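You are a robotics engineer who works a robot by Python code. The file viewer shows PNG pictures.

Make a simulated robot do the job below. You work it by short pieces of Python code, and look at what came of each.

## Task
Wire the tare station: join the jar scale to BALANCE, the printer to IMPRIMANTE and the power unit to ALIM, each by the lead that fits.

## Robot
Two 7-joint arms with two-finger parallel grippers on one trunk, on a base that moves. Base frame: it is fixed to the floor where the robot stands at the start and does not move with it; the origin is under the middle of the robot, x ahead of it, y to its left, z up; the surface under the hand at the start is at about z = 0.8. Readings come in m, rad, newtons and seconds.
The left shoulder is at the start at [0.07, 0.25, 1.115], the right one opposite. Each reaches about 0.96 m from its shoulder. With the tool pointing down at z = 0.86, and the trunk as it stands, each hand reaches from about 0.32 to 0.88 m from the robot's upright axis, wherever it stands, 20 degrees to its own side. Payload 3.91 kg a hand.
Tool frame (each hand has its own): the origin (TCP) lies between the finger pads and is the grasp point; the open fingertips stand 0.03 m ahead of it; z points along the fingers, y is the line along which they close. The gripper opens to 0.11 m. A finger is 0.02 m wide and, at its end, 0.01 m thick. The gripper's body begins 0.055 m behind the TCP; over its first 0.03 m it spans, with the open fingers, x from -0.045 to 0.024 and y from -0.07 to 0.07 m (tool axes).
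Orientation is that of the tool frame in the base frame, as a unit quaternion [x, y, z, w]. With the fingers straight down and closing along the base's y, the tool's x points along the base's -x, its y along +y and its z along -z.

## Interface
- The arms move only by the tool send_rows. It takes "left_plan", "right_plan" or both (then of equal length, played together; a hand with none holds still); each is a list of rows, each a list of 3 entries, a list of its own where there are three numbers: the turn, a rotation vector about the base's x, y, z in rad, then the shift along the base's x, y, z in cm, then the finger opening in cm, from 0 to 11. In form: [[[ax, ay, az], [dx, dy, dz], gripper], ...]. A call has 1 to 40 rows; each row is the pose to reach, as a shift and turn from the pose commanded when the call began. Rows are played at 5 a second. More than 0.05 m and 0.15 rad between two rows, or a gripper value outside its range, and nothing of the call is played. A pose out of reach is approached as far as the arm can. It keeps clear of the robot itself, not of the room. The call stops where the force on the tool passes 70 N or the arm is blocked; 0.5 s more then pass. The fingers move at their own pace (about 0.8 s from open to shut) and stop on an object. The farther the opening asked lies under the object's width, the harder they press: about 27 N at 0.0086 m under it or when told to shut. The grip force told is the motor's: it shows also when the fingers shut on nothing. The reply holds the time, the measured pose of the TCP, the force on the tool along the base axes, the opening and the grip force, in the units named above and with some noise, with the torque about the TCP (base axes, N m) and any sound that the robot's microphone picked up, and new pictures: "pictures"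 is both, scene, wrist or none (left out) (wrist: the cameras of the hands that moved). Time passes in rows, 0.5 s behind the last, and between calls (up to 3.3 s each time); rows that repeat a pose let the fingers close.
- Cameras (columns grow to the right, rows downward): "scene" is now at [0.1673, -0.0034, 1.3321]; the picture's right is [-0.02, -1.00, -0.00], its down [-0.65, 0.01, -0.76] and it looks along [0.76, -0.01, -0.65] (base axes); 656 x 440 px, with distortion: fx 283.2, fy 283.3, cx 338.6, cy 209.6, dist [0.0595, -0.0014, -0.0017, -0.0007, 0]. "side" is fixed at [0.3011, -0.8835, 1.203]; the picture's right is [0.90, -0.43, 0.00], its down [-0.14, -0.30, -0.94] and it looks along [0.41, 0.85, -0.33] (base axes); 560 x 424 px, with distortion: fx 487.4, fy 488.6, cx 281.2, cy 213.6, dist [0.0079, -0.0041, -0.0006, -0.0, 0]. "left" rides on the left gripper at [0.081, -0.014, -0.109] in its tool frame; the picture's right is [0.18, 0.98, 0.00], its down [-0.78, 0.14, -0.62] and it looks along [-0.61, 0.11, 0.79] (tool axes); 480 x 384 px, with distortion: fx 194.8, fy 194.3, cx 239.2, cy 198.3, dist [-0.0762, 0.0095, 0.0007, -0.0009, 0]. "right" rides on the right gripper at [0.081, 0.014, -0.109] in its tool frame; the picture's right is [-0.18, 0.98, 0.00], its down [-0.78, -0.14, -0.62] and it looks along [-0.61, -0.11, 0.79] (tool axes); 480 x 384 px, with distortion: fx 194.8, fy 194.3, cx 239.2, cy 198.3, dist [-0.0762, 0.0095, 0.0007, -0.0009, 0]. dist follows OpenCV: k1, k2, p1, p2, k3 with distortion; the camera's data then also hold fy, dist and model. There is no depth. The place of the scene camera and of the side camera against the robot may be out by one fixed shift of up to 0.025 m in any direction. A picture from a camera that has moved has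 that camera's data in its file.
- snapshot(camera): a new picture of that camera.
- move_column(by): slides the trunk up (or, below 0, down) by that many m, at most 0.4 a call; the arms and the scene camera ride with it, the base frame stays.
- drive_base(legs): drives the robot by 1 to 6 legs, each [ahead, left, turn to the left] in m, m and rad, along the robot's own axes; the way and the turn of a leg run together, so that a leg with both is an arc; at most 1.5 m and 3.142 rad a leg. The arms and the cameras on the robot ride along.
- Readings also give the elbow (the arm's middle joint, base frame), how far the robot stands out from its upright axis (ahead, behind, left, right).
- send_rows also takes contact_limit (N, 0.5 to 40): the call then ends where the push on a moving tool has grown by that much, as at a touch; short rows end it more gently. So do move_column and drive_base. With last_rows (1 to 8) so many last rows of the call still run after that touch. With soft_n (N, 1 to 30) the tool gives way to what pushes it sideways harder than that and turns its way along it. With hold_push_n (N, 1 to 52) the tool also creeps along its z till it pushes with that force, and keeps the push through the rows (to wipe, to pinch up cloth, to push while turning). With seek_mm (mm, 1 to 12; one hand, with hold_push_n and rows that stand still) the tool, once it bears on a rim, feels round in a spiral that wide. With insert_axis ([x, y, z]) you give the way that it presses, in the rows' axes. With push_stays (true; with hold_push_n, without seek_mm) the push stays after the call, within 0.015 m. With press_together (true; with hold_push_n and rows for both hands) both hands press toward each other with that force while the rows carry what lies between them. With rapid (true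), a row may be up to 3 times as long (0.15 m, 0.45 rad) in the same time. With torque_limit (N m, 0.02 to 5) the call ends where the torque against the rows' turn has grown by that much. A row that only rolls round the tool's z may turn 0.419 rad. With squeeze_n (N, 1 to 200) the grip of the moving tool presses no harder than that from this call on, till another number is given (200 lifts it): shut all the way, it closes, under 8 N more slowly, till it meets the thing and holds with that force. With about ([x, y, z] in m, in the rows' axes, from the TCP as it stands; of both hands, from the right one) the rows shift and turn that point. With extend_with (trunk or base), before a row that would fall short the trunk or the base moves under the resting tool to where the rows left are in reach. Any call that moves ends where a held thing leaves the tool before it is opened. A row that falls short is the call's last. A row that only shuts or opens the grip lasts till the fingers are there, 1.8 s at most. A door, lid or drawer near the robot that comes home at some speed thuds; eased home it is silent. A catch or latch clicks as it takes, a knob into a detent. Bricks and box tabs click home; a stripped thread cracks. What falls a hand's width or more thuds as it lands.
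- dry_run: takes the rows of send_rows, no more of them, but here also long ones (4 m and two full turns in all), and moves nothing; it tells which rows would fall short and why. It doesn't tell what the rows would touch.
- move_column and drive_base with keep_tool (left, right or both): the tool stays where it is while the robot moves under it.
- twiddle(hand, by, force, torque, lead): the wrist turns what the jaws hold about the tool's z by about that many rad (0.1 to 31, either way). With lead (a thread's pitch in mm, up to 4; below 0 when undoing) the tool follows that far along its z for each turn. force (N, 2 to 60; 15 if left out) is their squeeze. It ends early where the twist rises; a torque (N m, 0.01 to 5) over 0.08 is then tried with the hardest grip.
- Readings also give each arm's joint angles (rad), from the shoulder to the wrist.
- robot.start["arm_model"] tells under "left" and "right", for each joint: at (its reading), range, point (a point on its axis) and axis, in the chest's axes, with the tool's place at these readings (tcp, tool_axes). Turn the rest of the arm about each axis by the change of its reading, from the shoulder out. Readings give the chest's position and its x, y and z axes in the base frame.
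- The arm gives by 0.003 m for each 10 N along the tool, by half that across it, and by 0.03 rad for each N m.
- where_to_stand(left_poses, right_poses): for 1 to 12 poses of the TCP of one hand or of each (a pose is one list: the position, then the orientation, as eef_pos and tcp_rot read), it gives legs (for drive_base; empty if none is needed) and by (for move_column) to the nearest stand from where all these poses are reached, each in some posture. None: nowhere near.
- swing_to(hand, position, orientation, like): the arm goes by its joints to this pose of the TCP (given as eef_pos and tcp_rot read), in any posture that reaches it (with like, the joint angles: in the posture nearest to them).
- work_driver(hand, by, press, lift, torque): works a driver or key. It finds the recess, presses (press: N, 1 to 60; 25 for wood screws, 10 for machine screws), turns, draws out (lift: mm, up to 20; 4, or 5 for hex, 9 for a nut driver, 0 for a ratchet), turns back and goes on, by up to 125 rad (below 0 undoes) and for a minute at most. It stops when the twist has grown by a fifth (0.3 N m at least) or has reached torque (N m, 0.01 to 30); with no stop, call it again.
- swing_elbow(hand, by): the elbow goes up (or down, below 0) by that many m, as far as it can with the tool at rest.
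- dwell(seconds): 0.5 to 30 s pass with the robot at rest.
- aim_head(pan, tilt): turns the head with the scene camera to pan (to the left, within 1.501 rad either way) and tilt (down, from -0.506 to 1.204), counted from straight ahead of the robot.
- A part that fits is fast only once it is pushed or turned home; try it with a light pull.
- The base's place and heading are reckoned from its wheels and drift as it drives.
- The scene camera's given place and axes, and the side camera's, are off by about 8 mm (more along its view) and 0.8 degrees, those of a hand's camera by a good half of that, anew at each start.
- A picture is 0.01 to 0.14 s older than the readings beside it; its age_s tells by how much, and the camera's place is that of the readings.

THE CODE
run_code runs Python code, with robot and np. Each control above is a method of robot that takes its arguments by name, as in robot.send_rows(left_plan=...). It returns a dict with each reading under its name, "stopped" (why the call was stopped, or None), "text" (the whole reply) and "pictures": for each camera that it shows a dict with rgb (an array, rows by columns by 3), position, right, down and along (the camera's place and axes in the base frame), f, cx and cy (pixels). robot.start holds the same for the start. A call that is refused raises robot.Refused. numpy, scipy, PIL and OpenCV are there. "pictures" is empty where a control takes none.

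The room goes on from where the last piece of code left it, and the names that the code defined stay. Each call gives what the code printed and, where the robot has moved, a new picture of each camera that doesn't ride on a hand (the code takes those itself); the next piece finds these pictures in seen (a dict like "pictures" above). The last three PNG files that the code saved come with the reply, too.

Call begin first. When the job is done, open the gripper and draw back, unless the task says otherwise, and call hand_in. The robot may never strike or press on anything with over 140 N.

Request:
begin()

```text
The code runs in /workdir/runs/start0.
time_s: 0.0
left_eef_pos: [0.6825, 0.1292, 1.1778]
left_tcp_rot: [-0.001, 1.0, 0.001, -0.001]
left_wrist_force: [0.0, 0.3, 0.0]
left_wrist_torque: [-0.01, 0.01, 0.0]
left_width: 0.11
left_gripper_force: 0.0
left_joint angles: [1.808, 0.346, -1.262, 1.145, 1.621, -2.012, 0.846]
left_elbow: [0.4422, 0.3687, 1.2122]
right_eef_pos: [0.478, -0.37, 1.1056]
right_tcp_rot: [-0.001, 1.0, 0.0, -0.001]
right_wrist_force: [1.1, 0.5, -0.2]
right_wrist_torque: [0.01, 0.02, 0.0]
right_width: 0.11
right_gripper_force: 0.0
right_joint angles: [1.642, 1.166, -1.14, 1.976, -1.335, 2.011, -2.272]
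right_elbow: [0.2427, -0.6093, 1.1343]
trunk travel left (down, up): [-0.55, 0.39]
robot x, y, heading: [0.001, -0.0006, -0.005]
stands out: [0.74, 0.29, 0.45, 0.692]
chest position: [0.0054, -0.001, 1.1143]
chest axes: [[1.0, 0.0, -0.004], [0.0, 1.0, 0.0011], [0.004, -0.0011, 1.0]]
head pan, tilt: [-0.017, 0.702]
at 0 s; pictures: scene, side
```

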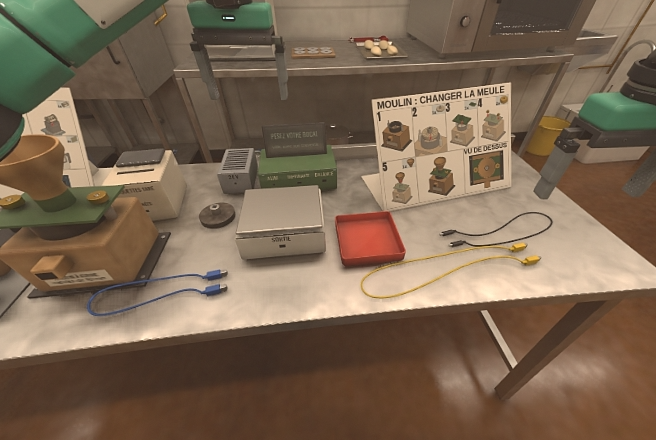

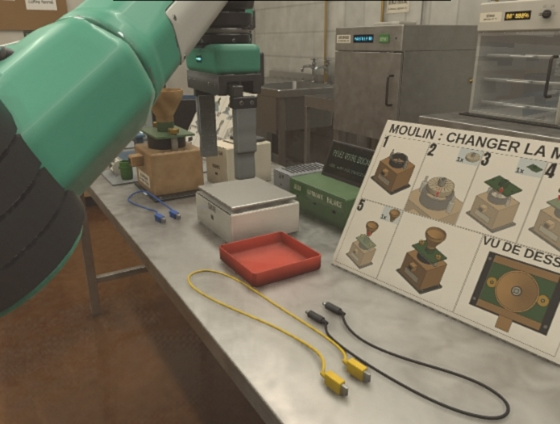

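```python
from PIL import Image
import cv2, json
print(robot.start.keys())
def save(name, rgb, s=1):
    im = Image.fromarray(np.asarray(rgb).astype(np.uint8))
    if s!=1: im = im.resize((int(im.width*s), int(im.height*s)), Image.LANCZOS)
    im.save(name)
P={}
for c in ['scene','left','right']:
    r = robot.snapshot(camera=c)
    P[c]=r['pictures'][c]
    print(c, {k:v for k,v in P[c].items() if k!='rgb'})
save('scene.png', P['scene']['rgb'][100:340,60:420], 4)
save('left.png', P['left']['rgb'], 2)
save('right.png', P['right']['rgb'], 2)
print(robot.start['arm_model'])
```

```text
dict_keys(['stopped', 'text', 'time_s', 'left_eef_pos', 'left_tcp_rot', 'left_wrist_force', 'left_wrist_torque', 'left_width', 'left_gripper_force', 'left_joint angles', 'left_elbow', 'right_eef_pos', 'right_tcp_rot', 'right_wrist_force', 'right_wrist_torque', 'right_width', 'right_gripper_force', 'right_joint angles', 'right_elbow', 'trunk travel left (down, up)', 'robot x, y, heading', 'stands out', 'chest position', 'chest axes', 'head pan, tilt', 'pictures', 'arm_model'])
scene {'position': array([ 0.1673, -0.0034,  1.3321]), 'right': array([-0.0181, -0.9998, -0.001 ]), 'down': array([-0.6485,  0.0125, -0.7611]), 'along': array([ 0.761 , -0.0131, -0.6486]), 'f': 283.2, 'cx': 338.6, 'cy': 209.6, 'fy': 283.3, 'dist': array([ 0.0595, -0.0014, -0.0017, -0.0007,  0.    ]), 'model': 'radial', 'age_s': 0.046}
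left {'position': array([0.6025, 0.1137, 1.288 ]), 'right': array([-1.777e-01,  9.841e-01,  3.000e-04]), 'down': array([0.7774, 0.1402, 0.6132]), 'along': array([ 0.6033,  0.1091, -0.7899]), 'f': 194.8, 'cx': 239.2, 'cy': 198.3, 'fy': 194.3, 'dist': array([-0.0762,  0.0095,  0.0007, -0.0009,  0.    ]), 'model': 'radial', 'age_s': 0.027}
right {'position': array([ 0.3975, -0.3564,  1.2158]), 'right': array([1.777e-01, 9.841e-01, 5.000e-04]), 'down': array([ 0.7765, -0.1405,  0.6143]), 'along': array([ 0.6045, -0.1087, -0.7891]), 'f': 194.8, 'cx': 239.2, 'cy': 198.3, 'fy': 194.3, 'dist': array([-0.0762,  0.0095,  0.0007, -0.0009,  0.    ]), 'model': 'radial', 'age_s': 0.034}
{'left': {'at': [1.80799, 0.34558, -1.26257, 1.14529, 1.62211, -2.01236, 0.84683], 'range': [[-1.15192, 2.96706], [-0.40143, 2.56563], [-2.56563, 2.56563], [0.03491, 2.51327], [-2.86234, 2.86234], [-2.00713, 2.00713], [-3.00197, 3.00197]], 'point': [[0.0655, 0.1756, 0.0004], [0.0655, 0.2512, 0.0003], [0.1752, 0.2919, 0.0273], [0.4358, 0.3689, 0.0975], [0.5211, 0.3024, 0.1497], [0.6712, 0.1322, 0.2584], [0.6716, 0.1322, 0.2034]], 'axis': [[0.0, -1.0, 0.0011], [-0.2388, 0.001, 0.9711], [-0.9136, -0.3391, -0.2243], [0.3274, -0.2864, -0.9004], [-0.5966, 0.6763, -0.432], [-0.7485, -0.6631, -0.0043], [-0.0066, 0.0011, 1.0]], 'slides': [False, False, False, False, False, False, False], 'tcp': [0.6725, 0.132, 0.0684], 'tool_axes': [[-1.0, -0.001, -0.0066], [-0.001, 1.0, -0.0011], [0.0066, -0.0011, -1.0]]}, 'right': {'at': [1.6427, 1.16518, -1.139, 1.97519, -1.33483, 2.01097, -2.27277], 'range': [[-1.15192, 2.96706], [-0.40143, 2.56563], [-2.56563, 2.56563], [0.03491, 2.51327], [-2.86234, 2.86234], [-2.00713, 2.00713], [-3.00197, 3.00197]], 'point': [[0.0655, -0.1732, 0.0008], [0.0655, -0.2488, 0.0009], [0.1127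, -0.3591, 0.0046], [0.2389, -0.6092, 0.0228], [0.3212, -0.5413, 0.078], [0.4674, -0.3674, 0.186], [0.4678, -0.3674, 0.131]], 'axis': [[0.0, -1.0, 0.0011], [0.0758, -0.0011, -0.9971], [0.3935, -0.9188, 0.0309], [-0.4522, -0.1642, 0.8767], [0.581, 0.6915, 0.4292], [-0.7637, 0.6455, -0.0063], [0.0071, -0.0014, -1.0]], 'slides': [False, False, False, False, False, False, False], 'tcp': [0.4688, -0.3676, -0.004], 'tool_axes': [[-1.0, -0.0002, -0.0071], [-0.0002, 1.0, -0.0014], [0.0071, -0.0014, -1.0]]}}
at 0 s; pictures: scene.png, left.png, right.png
```

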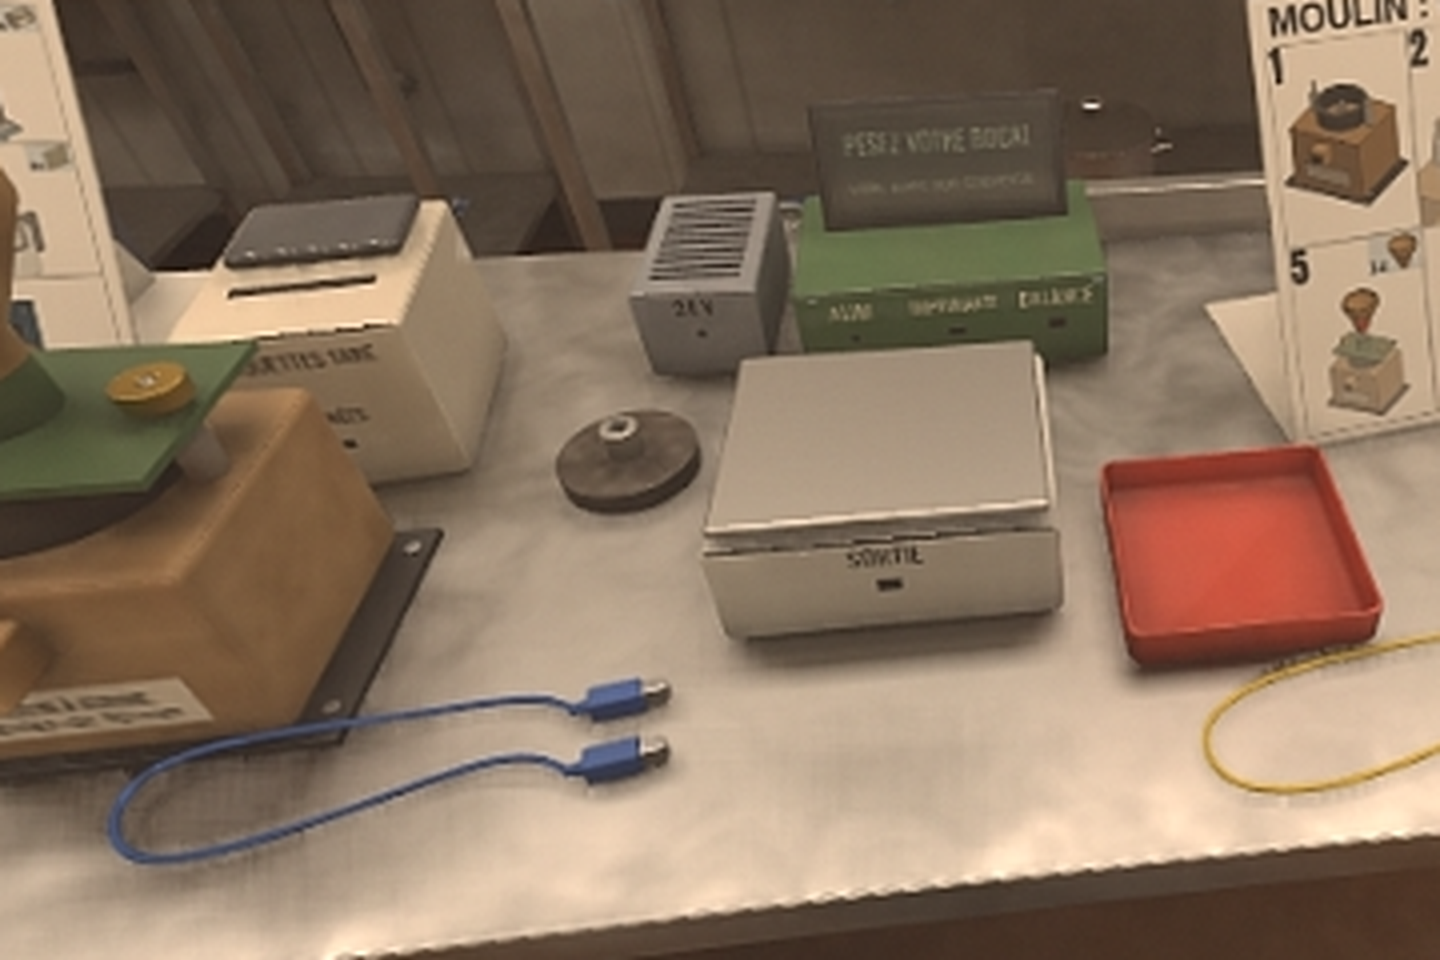

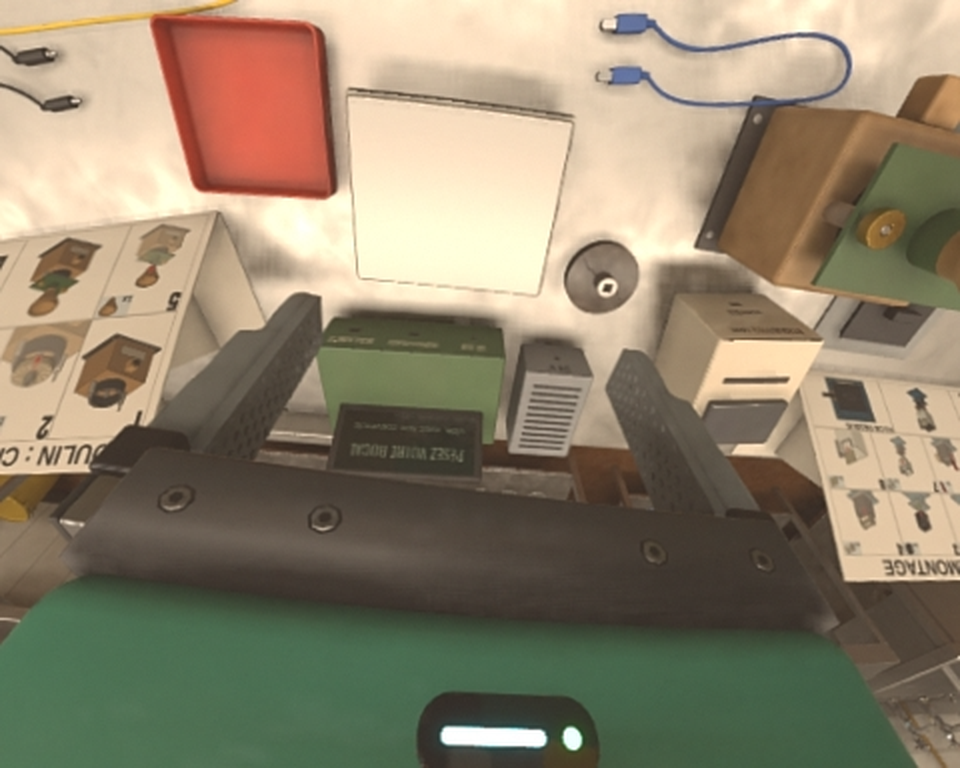

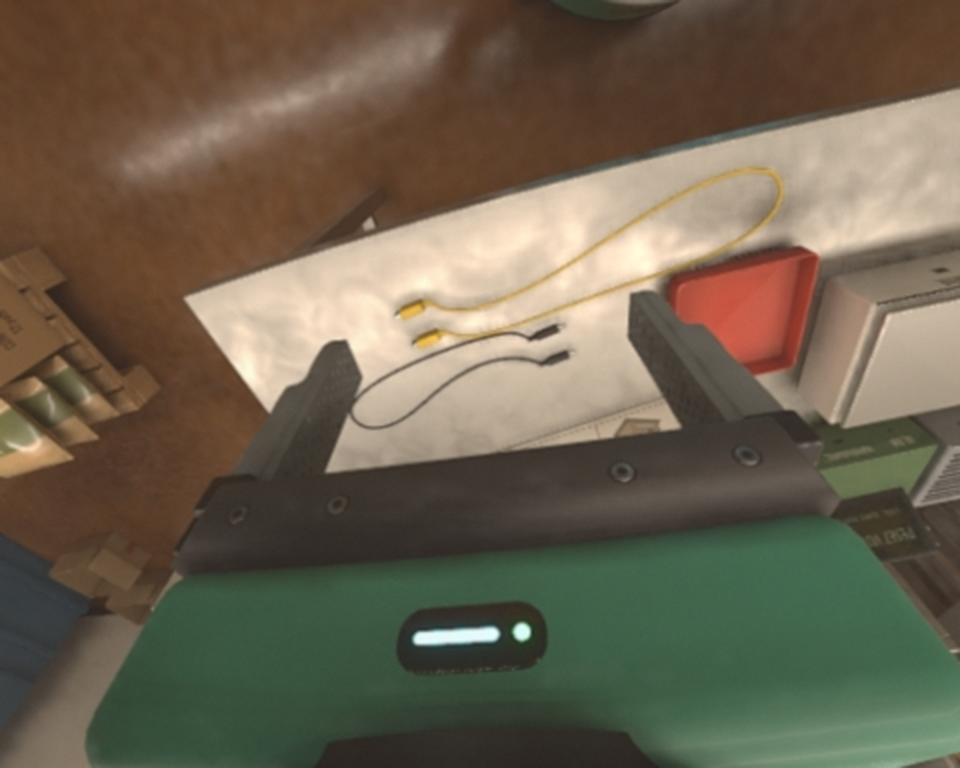

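```python
from scipy.spatial.transform import Rotation as Rot
np.set_printoptions(precision=4, suppress=True, linewidth=150)
def K(p): return np.array([[p['f'],0,p['cx']],[0,p.get('fy',p['f']),p['cy']],[0,0,1.]])
def Rc(p): return np.array([p['right'],p['down'],p['along']]).T
def ray(p,u,v):
    d=np.array(p.get('dist',np.zeros(5)),float)
    xy=cv2.undistortPointsIter(np.array([[[u,v]]],float),K(p),d,None,None,(cv2.TERM_CRITERIA_COUNT|cv2.TERM_CRITERIA_EPS,100,1e-9))[0,0]
    r=Rc(p)@np.array([xy[0],xy[1],1.]); return np.array(p['position'],float), r/np.linalg.norm(r)
def onz(p,u,v,z):
    o,r=ray(p,u,v); return o+r*(z-o[2])/r[2]
def onplane(p,u,v,p0,n):
    o,r=ray(p,u,v); n=np.array(n,float); return o+r*((np.array(p0)-o)@n)/(r@n)
def proj(p,X):
    X=np.atleast_2d(np.array(X,float)); Xc=(X-np.array(p['position']))@Rc(p)
    uv,_=cv2.projectPoints(Xc,np.zeros(3),np.zeros(3),K(p),np.array(p.get('dist',np.zeros(5)),float))
    return uv[:,0,:].squeeze()
def tri(obs):
    A=np.zeros((3,3));b=np.zeros(3);rs=[]
    for p,u,v in obs:
        o,r=ray(p,u,v);M=np.eye(3)-np.outer(r,r);A+=M;b+=M@o;rs.append((o,M))
    X=np.linalg.solve(A,b)
    return X,[round(float(np.linalg.norm(M@(X-o)))*1000,1) for o,M in rs]
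S=P['scene'];L=P['left'];R_=P['right'];SD=robot.start['pictures']['side']
def sc(u,v): return (S,60+u/4,100+v/4)
def lf(u,v): return (L,u/2,v/2)
def rt(u,v): return (R_,u/2,v/2)
print('blue1 tip',tri([sc(668,690),lf(597,76)]))
print('blue2 tip',tri([sc(668,750),lf(601,25)]))
print('scale top FL',tri([sc(706,528),lf(573,120)]))
print('scale top FR',tri([sc(1050,503),lf(348,95)]))
print('scale top BL',tri([sc(742,360),lf(540,294)]))
print('scale top BR',tri([sc(1032,343),lf(359,277)]))
print('term top FL',tri([sc(795,300),lf(503,358)]))
print('term top FR',tri([sc(1110,272),lf(319,350)]))
print('pwr top FL',tri([sc(628,293),lf(592,378)]))
print('pwr top FR',tri([sc(757,285),lf(521,372)]))
print('printer top FR',tri([sc(403,325),lf(717,337)]))
print('printer port',tri([sc(350,443),lf(738,304)]))
print('burr',tri([sc(618,427),lf(606,288)]))
for n,(u,v) in dict(yel1=(519,247),yel2=(532,260),blk1=(449,232),blk2=(457,243),tableFL=(0,360),tableFR=(655,290)).items(): print(n,onz(S,u,v,0.805))
```

```text
blue1 tip (array([0.5533, 0.2246, 0.8294]), [5.4, 5.4])
blue2 tip (array([0.5156, 0.2148, 0.8293]), [4.5, 4.5])
scale top FL (array([0.5944, 0.1965, 0.9103]), [5.6, 5.6])
scale top FR (array([0.6083, 0.0177, 0.9147]), [6.3, 6.3])
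scale top BL (array([0.7485, 0.2126, 0.9057]), [7.3, 7.3])
scale top BR (array([0.7562, 0.0309, 0.9157]), [8.7, 8.7])
term top FL (array([0.8387, 0.1967, 0.8923]), [10.4, 10.4])
term top FR (array([ 0.855 , -0.0184,  0.9059]), [7.6, 7.6])
pwr top FL (array([0.8537, 0.3163, 0.8857]), [9.9, 9.9])
pwr top FR (array([0.8523, 0.2235, 0.8956]), [11.7, 11.7])
printer top FR (array([0.7522, 0.4101, 0.9273]), [6.2, 6.2])
printer port (array([0.7358, 0.4696, 0.8498]), [2.7, 2.7])
burr (array([0.7476, 0.302 , 0.8516]), [8.3, 8.3])
yel1 [ 0.6363 -0.4506  0.805 ]
yel2 [ 0.5961 -0.4595  0.805 ]
blk1 [ 0.69   -0.2999  0.805 ]
blk2 [ 0.6512 -0.3074  0.805 ]
tableFL [0.4054 0.5614 0.805 ]
tableFR [ 0.518  -0.6571  0.805 ]
at 0 s; pictures: none, as the robot has not moved
```

```python
ST={}
def upd(r):
    for k,v in r.items():
        if k not in ('pictures','text'): ST[k]=v
    return r
upd(robot.start)
def pose(h): return np.array(ST[h+'_eef_pos'],float), Rot.from_quat(ST[h+'_tcp_rot'])
GR={'left':11.0,'right':11.0}
def brief(r,h):
    p,R=pose(h)
    print(h,'pos',p,'z',R.as_matrix()[:,2].round(3),'y',R.as_matrix()[:,1].round(3),'F',r.get(h+'_wrist_force'),'T',r.get(h+'_wrist_torque'),'w',r.get(h+'_width'),'gf',r.get(h+'_gripper_force'),'stop',r['stopped'], 'elbow',r.get(h+'_elbow'))
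RD=Rot.from_quat([0,1,0,0])
def ori(yaw=0,tilt=0,roll=0):
    # yaw about base z (deg); tilt: fingers lean forward (deg); roll about the heading
    return Rot.from_euler('z',yaw,degrees=True)*Rot.from_euler('x',roll,degrees=True)*Rot.from_euler('y',-tilt,degrees=True)*RD
def mkrows(h,wps,g=None,step=0.03,rstep=0.10,hold=1):
    p0,R0=pose(h); rows=[]; pa,Ra=p0,R0
    g=GR[h] if g is None else g
    for pb,Rb in wps:
        pb=np.array(pb,float); Rb=Ra if Rb is None else Rb
        rv=(Rb*Ra.inv()).as_rotvec()
        n=max(1,int(np.ceil(max(np.linalg.norm(pb-pa)/step,np.linalg.norm(rv)/rstep))))
        for i in range(1,n+1):
            t=i/n; p=pa+(pb-pa)*t; R=Rot.from_rotvec(rv*t)*Ra
            rows.append([(R*R0.inv()).as_rotvec().tolist(),((p-p0)*100).tolist(),g])
        pa,Ra=pb,Rb
    rows+= [rows[-1]]*hold
    return rows
def go(h,p,R=None,g=None,step=0.03,rstep=0.10,hold=1,via=(),quiet=False,**kw):
    rows=mkrows(h,list(via)+[(p,R)],g,step,rstep,hold)
    if g is not None: GR[h]=g
    assert len(rows)<=40,len(rows)
    r=upd(robot.send_rows(**{h+'_plan':rows},**kw))
    if not quiet: brief(r,h)
    return r
def dry(h,p,R=None,via=()):
    rows=mkrows(h,list(via)+[(p,R)],None,0.05,0.15,0)
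    r=robot.dry_run(**{h+'_plan':rows}); print(r['text']); return r
IM={}
def snap(c,name=None):
    r=upd(robot.snapshot(camera=c)); p=r['pictures'][c]
    if c in('left','right'):
        p['tcp']=pose(c)
    p['cam']=c
    if name: IM[name]=p
    return p
r=upd(robot.aim_head(pan=0.65,tilt=0.65))
print(r['text'])
p=snap('scene','s_left'); save('a.png',p['rgb'],2)
```

```text
time_s: 1.4
left_eef_pos: [0.6829, 0.129, 1.178]
left_tcp_rot: [-0.001, 1.0, 0.001, -0.001]
left_wrist_force: [-0.4, -0.2, 0.2]
left_wrist_torque: [0.0, -0.01, -0.02]
left_width: 0.11
left_gripper_force: 0.1
left_joint angles: [1.808, 0.344, -1.264, 1.141, 1.621, -2.014, 0.845]
left_elbow: [0.442, 0.3653, 1.2118]
right_eef_pos: [0.4782, -0.3701, 1.1054]
right_tcp_rot: [-0.001, 1.0, 0.001, -0.001]
right_wrist_force: [-0.4, 0.2, 0.5]
right_wrist_torque: [0.01, 0.01, -0.01]
right_width: 0.11
right_gripper_force: 0.1
right_joint angles: [1.642, 1.166, -1.14, 1.974, -1.333, 2.011, -2.274]
right_elbow: [0.2443, -0.6089, 1.1387]
trunk travel left (down, up): [-0.55, 0.39]
robot x, y, heading: [0.001, -0.0006, -0.005]
stands out: [0.74, 0.29, 0.45, 0.692]
chest position: [0.0054, -0.001, 1.1143]
chest axes: [[1.0, 0.0, -0.004], [0.0, 1.0, 0.0011], [0.004, -0.0011, 1.0]]
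head pan, tilt: [0.649, 0.649]
at 1 s; pictures: scene, side, a.png
```

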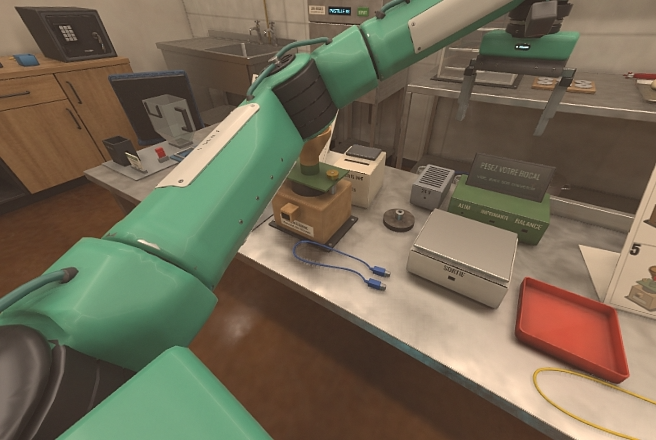

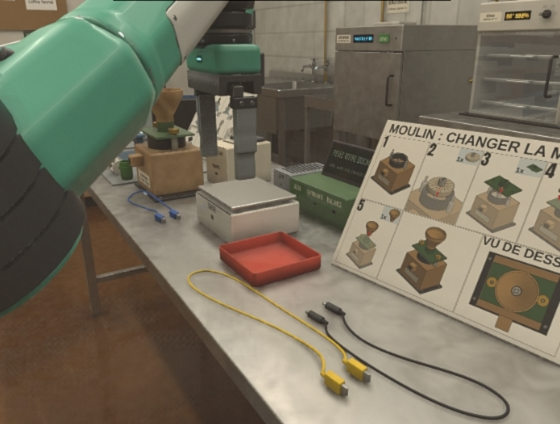

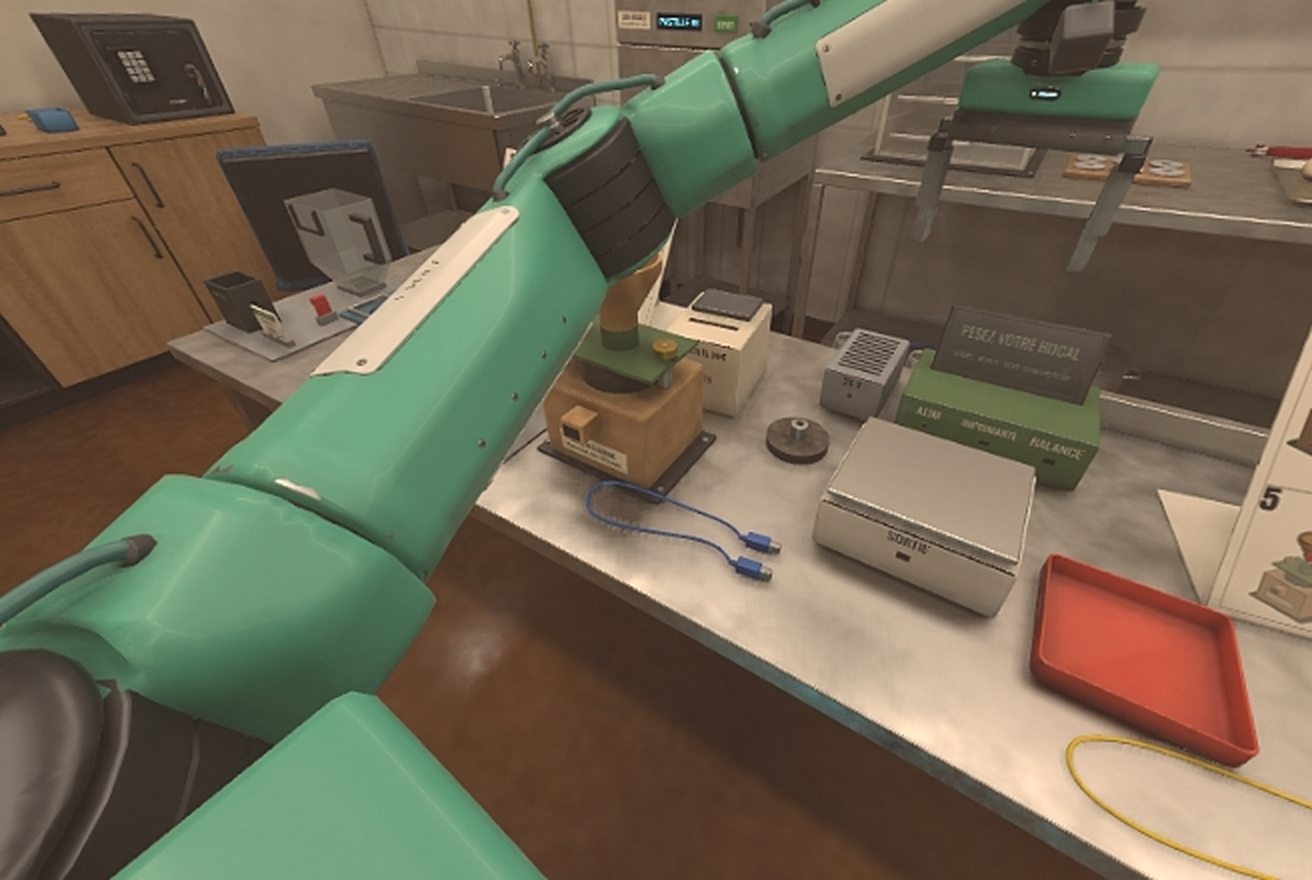

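```python
def show(name,p,s=2.5,box=None):
    im=np.asarray(p['rgb'])
    if box is not None:
        x0,y0,x1,y1=box; im=im[y0:y1,x0:x1]
    if p.get('cam') in('left','right') and box is None: pass
    save(name,im,s)
IM['L0']=P['left']; IM['L0']['cam']='left'; IM['L0']['tcp']=(np.array(robot.start['left_eef_pos']),Rot.from_quat(robot.start['left_tcp_rot']))
IM['R0']=P['right']; IM['R0']['cam']='right'; IM['R0']['tcp']=(np.array(robot.start['right_eef_pos']),Rot.from_quat(robot.start['right_tcp_rot']))
upd(robot.aim_head(pan=0.2,tilt=0.7))
dry('left',[0.72,0.13,1.05],ori(0,25))
r=go('left',[0.72,0.13,1.05],ori(0,25),hold=2)
p=snap('left','L1'); show('a.png',p)
```

```text
every row is in reach
left pos [0.7185 0.1326 1.0508] z [ 0.424 -0.006 -0.906] y [ 0.009  1.    -0.002] F [0.1, 0.0, 0.4] T [0.04, -0.01, -0.02] w 0.11 gf 0.1 stop None elbow [0.4244, 0.4315, 1.1638]
at 5 s; pictures: scene, side, a.png
```

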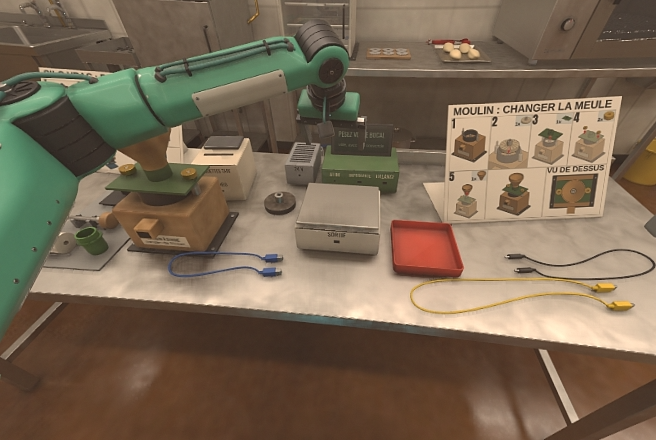

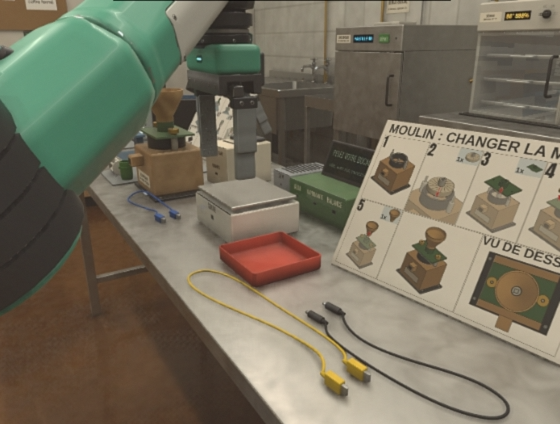

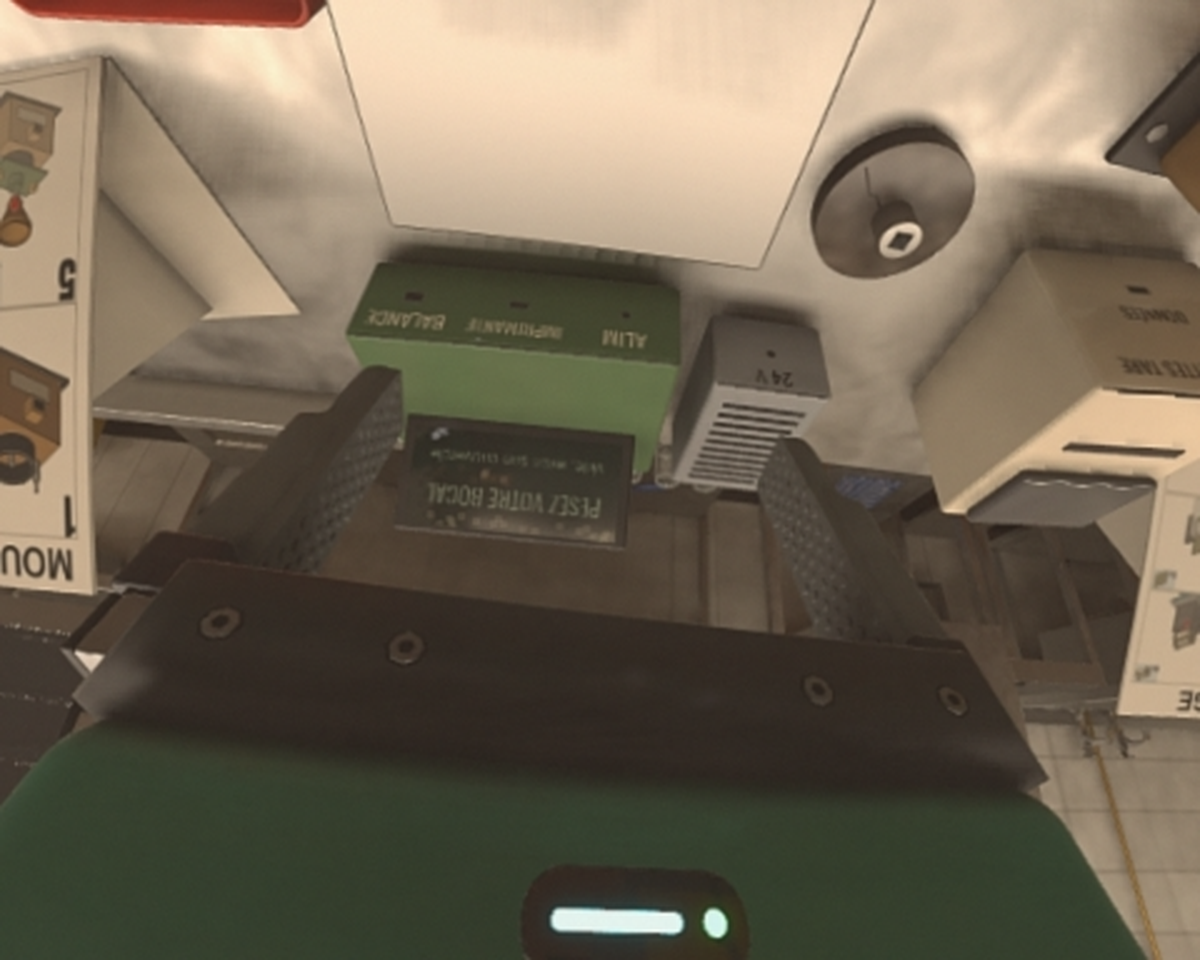

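```python
r=go('right',[0.63,-0.39,0.93],ori(0,0),hold=2)
p=snap('right','R1'); show('a.png',p)
```

```text
right pos [ 0.626  -0.3882  0.9292] z [-0.002  0.002 -1.   ] y [-0.002  1.     0.002] F [0.0, 0.4, 1.1] T [0.0, 0.02, 0.01] w 0.11 gf 0.1 stop None elbow [0.3039, -0.5707, 1.0848]
at 8 s; pictures: scene, side, a.png
```

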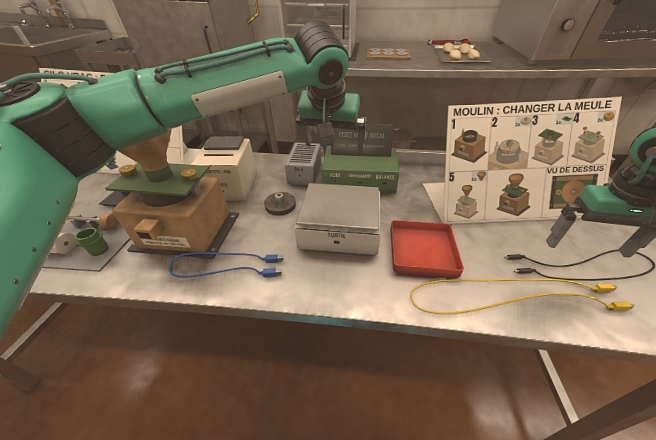

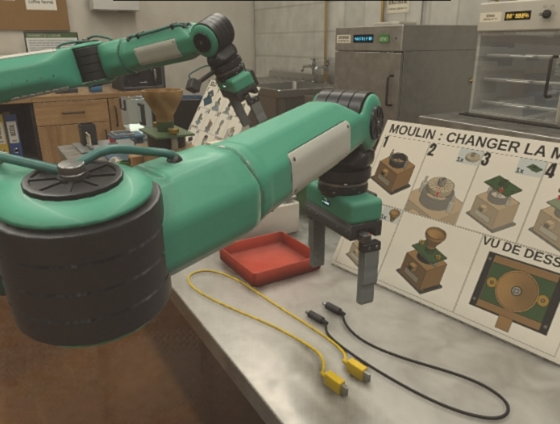

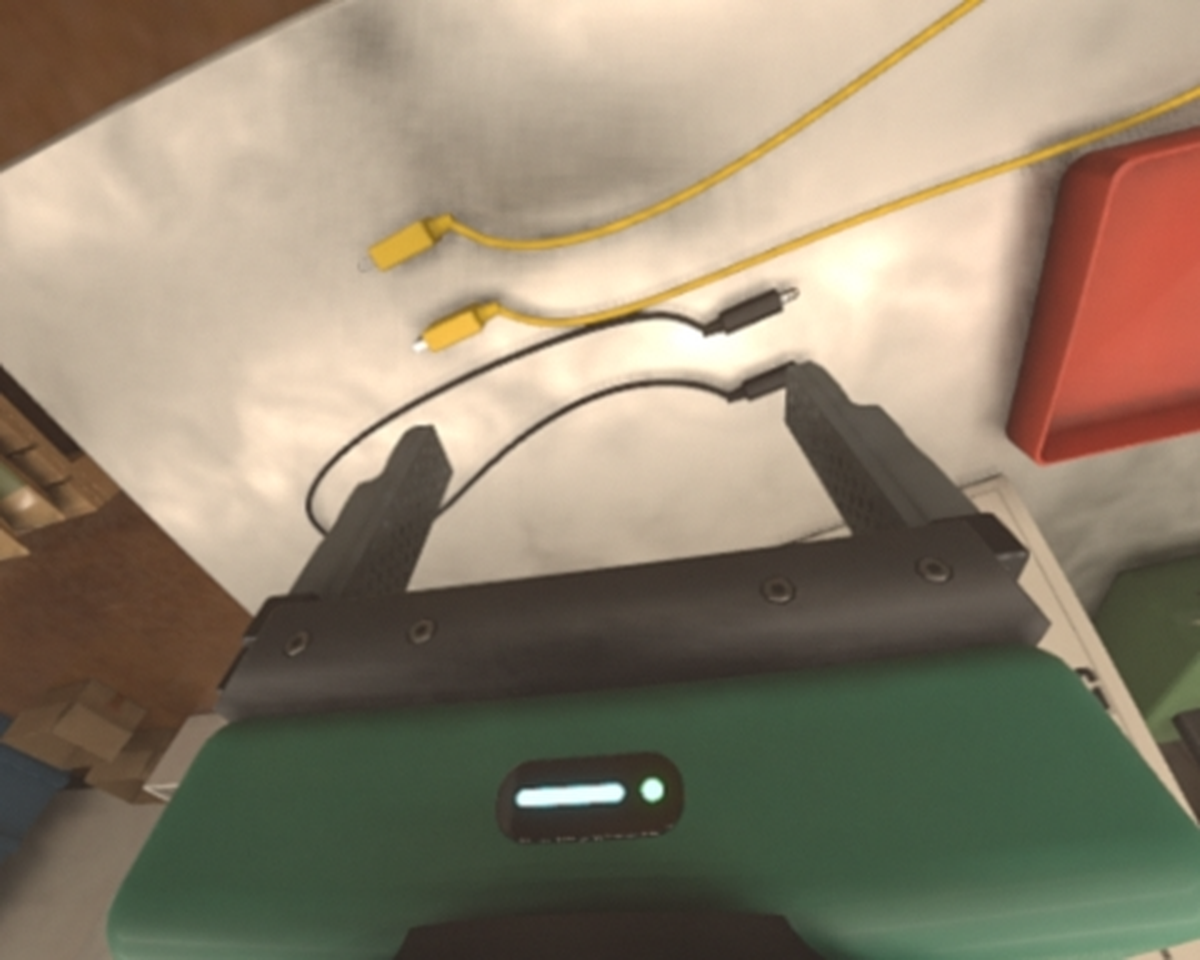

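```python
print(pose('right')[0], pose('left')[0])
r=go('right',[0.62,-0.45,0.885],ori(0,0),hold=3)
p=snap('right','R2'); show('a.png',p); print(pose('right')[0])
save('b.png',seen['side']['rgb'][280:420,270:410],7)
```

```text
[ 0.626  -0.3882  0.9292] [0.718  0.1313 1.0512]
right pos [ 0.6226 -0.4507  0.8856] z [ 0.008 -0.004 -1.   ] y [ 0.     1.    -0.004] F [0.2, 1.0, -0.9] T [0.0, 0.02, 0.0] w 0.11 gf 0.0 stop None elbow [0.2733, -0.5954, 1.0786]
[ 0.6226 -0.4507  0.8856]
at 9 s; pictures: scene, side, a.png, b.png
```

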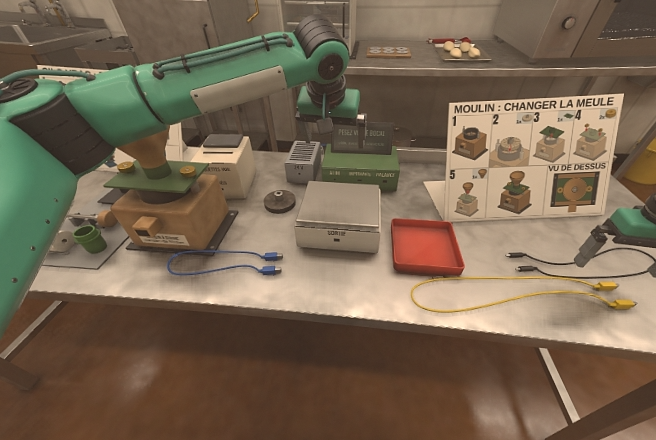

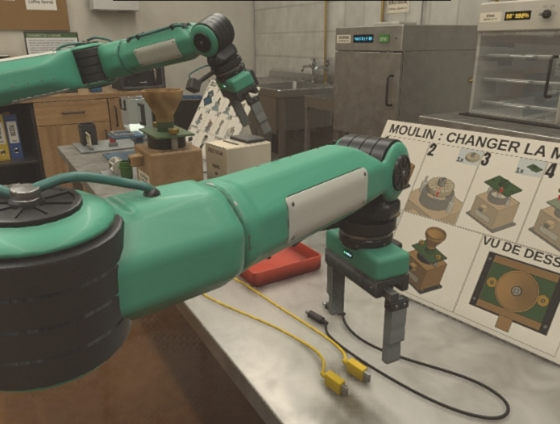

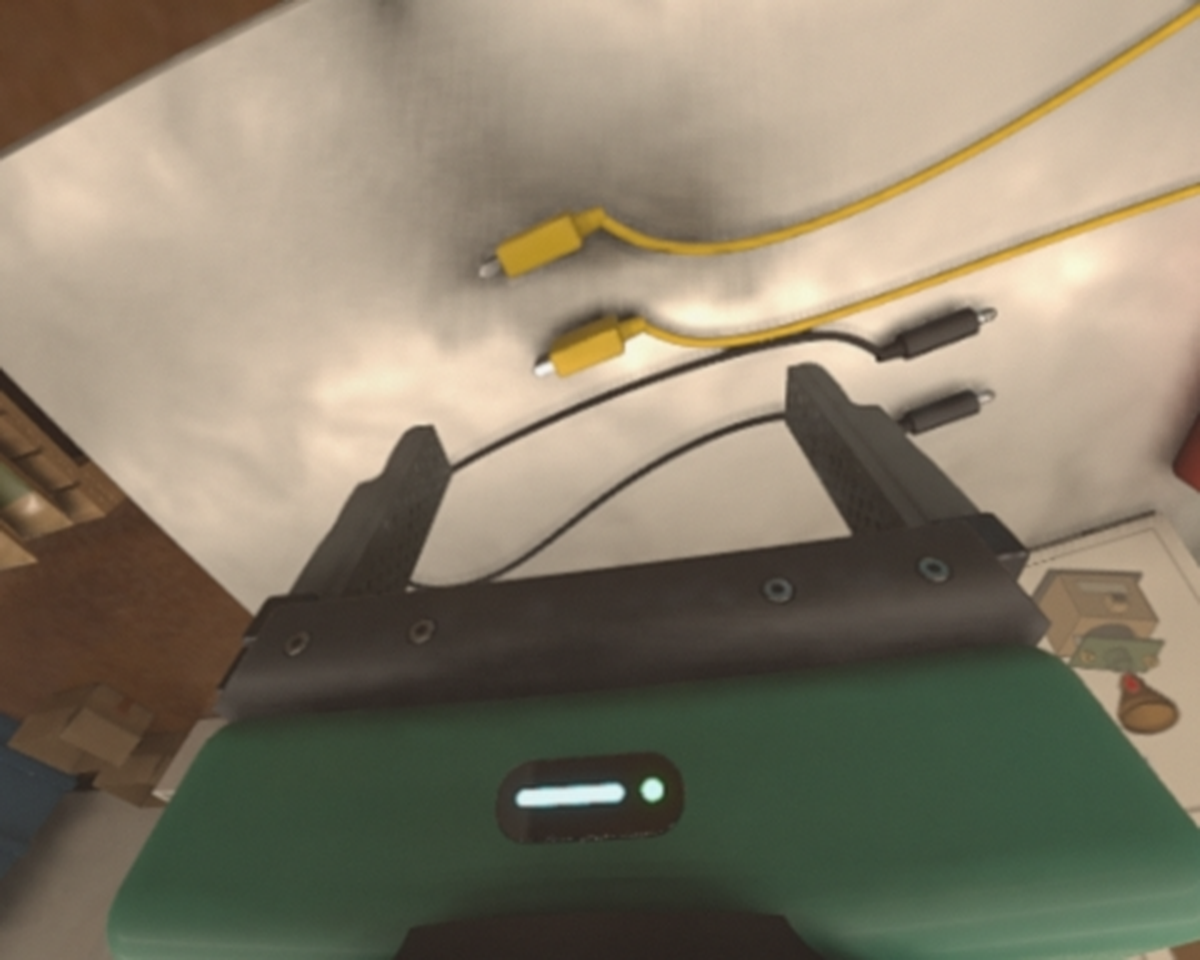

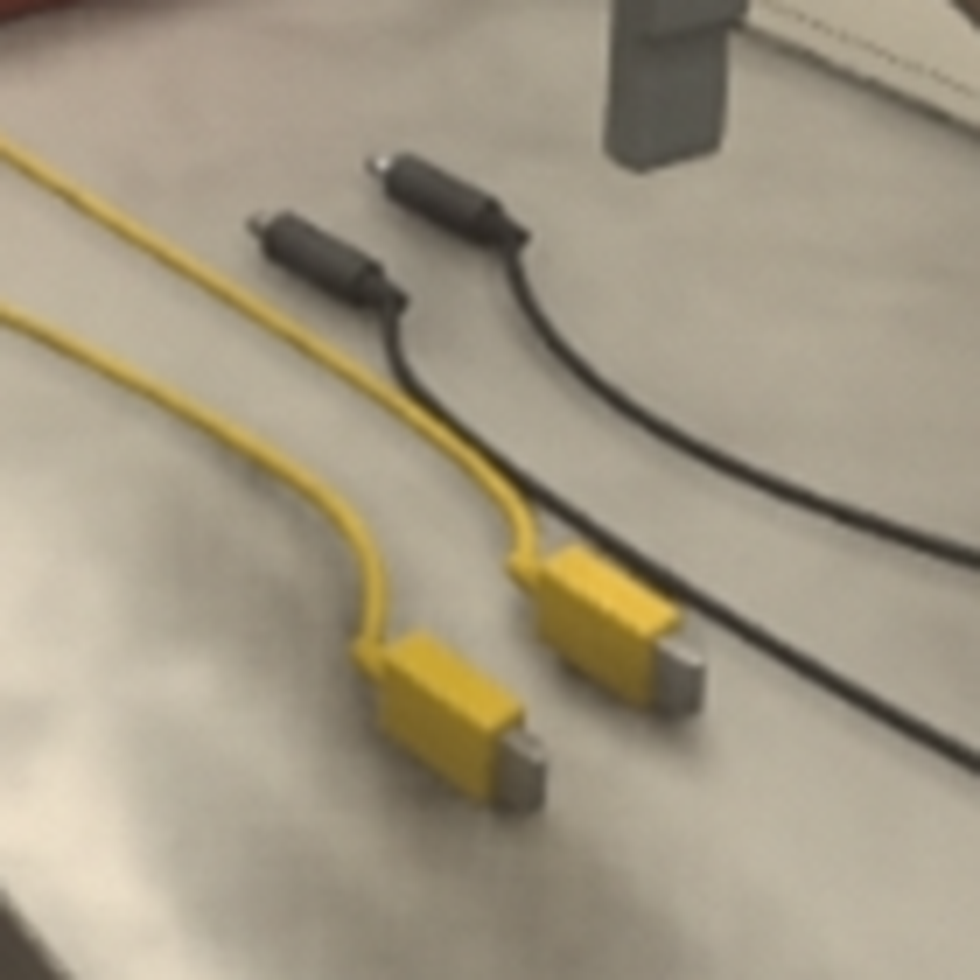

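```python
CMD={'right':(np.array([0.624,-0.4518,0.8858]),pose('right')[1]),'left':(np.array([0.7196,0.130,1.0498]),ori(0,25))}
CMD['right']=(CMD['right'][0],ori(0,0))
def mkrows(h,wps,g=None,step=0.03,rstep=0.10,hold=1):
    p0,R0=CMD[h]; rows=[]; pa,Ra=p0,R0
    g=GR[h] if g is None else g
    for pb,Rb in wps:
        pb=np.array(pb,float); Rb=Ra if Rb is None else Rb
        rv=(Rb*Ra.inv()).as_rotvec()
        n=max(1,int(np.ceil(max(np.linalg.norm(pb-pa)/step,np.linalg.norm(rv)/rstep))))
        for i in range(1,n+1):
            t=i/n; p=pa+(pb-pa)*t; R=Rot.from_rotvec(rv*t)*Ra
            rows.append([(R*R0.inv()).as_rotvec().tolist(),((p-p0)*100).tolist(),g])
        pa,Ra=pb,Rb
    rows+= [rows[-1]]*hold
    return rows,(pa,Ra)
def sync(h): CMD[h]=pose(h)
def go(h,p,R=None,g=None,step=0.03,rstep=0.10,hold=2,via=(),quiet=False,**kw):
    rows,end=mkrows(h,list(via)+[(p,R)],g,step,rstep,hold)
    assert len(rows)<=40,len(rows)
    r=upd(robot.send_rows(**{h+'_plan':rows},**kw))
    if g is not None: GR[h]=g
    pm,Rm=pose(h); e=pm-end[0]; er=(Rm*end[1].inv()).as_rotvec()
    if r['stopped'] or np.linalg.norm(e)>0.012: 
        sync(h); print('RESYNC',r['stopped'],e)
    else: CMD[h]=end
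    if not quiet: 
        print(h,'pos',pm,'err mm',(e*1000).round(1),'deg',np.degrees(er).round(1),'F',r.get(h+'_wrist_force'),'T',r.get(h+'_wrist_torque'),'w',r.get(h+'_width'),'gf',r.get(h+'_gripper_force'),'el',r.get(h+'_elbow'))
    for k in r:
        if 'sound' in k or 'hear' in k: print(k,r[k])
    return r
def dry(h,p,R=None,via=()):
    rows,_=mkrows(h,list(via)+[(p,R)],None,0.05,0.15,0)
    r=robot.dry_run(**{h+'_plan':rows}); print(r['text']); return r
views=[([0.62,-0.45,0.90],(35,10,0)),([0.64,-0.36,0.92],(35,20,0)),([0.66,-0.30,0.92],(0,20,0)),([0.66,-0.34,0.93],(-35,15,0)),([0.64,-0.44,0.92],(-35,15,0)),([0.62,-0.36,0.98],(0,30,20)),([0.62,-0.36,0.98],(0,30,-20)),([0.62,-0.30,1.02],(20,10,0))]
for i,(p_,o) in enumerate(views):
    go('right',p_,ori(*o),hold=4)
    snap('right','Rc%d'%i)
def mosaic(names,fn,cols=3,s=1):
    ims=[np.asarray(IM[n]['rgb']) for n in names]
    while len(ims)%cols: ims.append(np.zeros_like(ims[0]))
    save(fn,np.vstack([np.hstack(ims[i:i+cols]) for i in range(0,len(ims),cols)]),s)
mosaic(['Rc%d'%i for i in range(8)],'a.png')
```

```text
right pos [ 0.6183 -0.449   0.8953] err mm [-1.7  1.  -4.7] deg [ -1.4   3.9 -15.8] F [0.4, -0.4, 0.4] T [0.04, 0.06, 0.03] w 0.11 gf 0.2 el [0.2598, -0.6061, 1.1119]
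right pos [ 0.6389 -0.3578  0.9161] err mm [-1.1  2.2 -3.9] deg [  0.8   5.6 -15.6] F [-0.5, 0.3, 0.8] T [-0.03, 0.01, 0.0] w 0.11 gf 0.0 el [0.2828, -0.5872, 1.1135]
right pos [ 0.6592 -0.2969  0.9163] err mm [-0.8  3.1 -3.7] deg [  3.9   4.2 -15.5] F [-0.2, -0.1, -0.4] T [0.0, 0.0, -0.02] w 0.11 gf 0.1 el [0.3342, -0.5521, 1.1146]
right pos [ 0.6589 -0.3375  0.9242] err mm [-1.1  2.5 -5.8] deg [  4.4   1.8 -15.6] F [0.0, -0.1, -0.2] T [0.01, 0.01, 0.01] w 0.11 gf 0.0 el [0.3403, -0.5479, 1.1199]
right pos [ 0.6391 -0.4379  0.9164] err mm [-0.9  2.1 -3.6] deg [  4.4   1.8 -15.6] F [0.2, 0.6, -0.9] T [-0.02, -0.02, 0.01] w 0.11 gf 0.0 el [0.2801, -0.5893, 1.1131]
right pos [ 0.6193 -0.3595  0.9755] err mm [-0.7  0.5 -4.5] deg [  6.1   9.  -12.7] F [-0.1, -0.3, 1.1] T [0.02, -0.03, -0.02] w 0.11 gf 0.0 el [0.2255, -0.6202, 1.1132]
right pos [ 0.6186 -0.3572  0.9755] err mm [-1.4  2.8 -4.5] deg [  6.5  -1.4 -14.9] F [0.3, -0.6, -0.3] T [0.04, -0.01, 0.0] w 0.11 gf 0.0 el [0.2948, -0.5795, 1.1362]
right pos [ 0.6197 -0.2981  1.0149] err mm [-0.3  1.9 -5.1] deg [ -0.3   4.2 -15.9] F [-0.2, -0.5, -0.6] T [-0.01, 0.0, 0.02] w 0.11 gf 0.1 el [0.3298, -0.5535, 1.1493]
at 28 s; pictures: scene, side, a.png
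```

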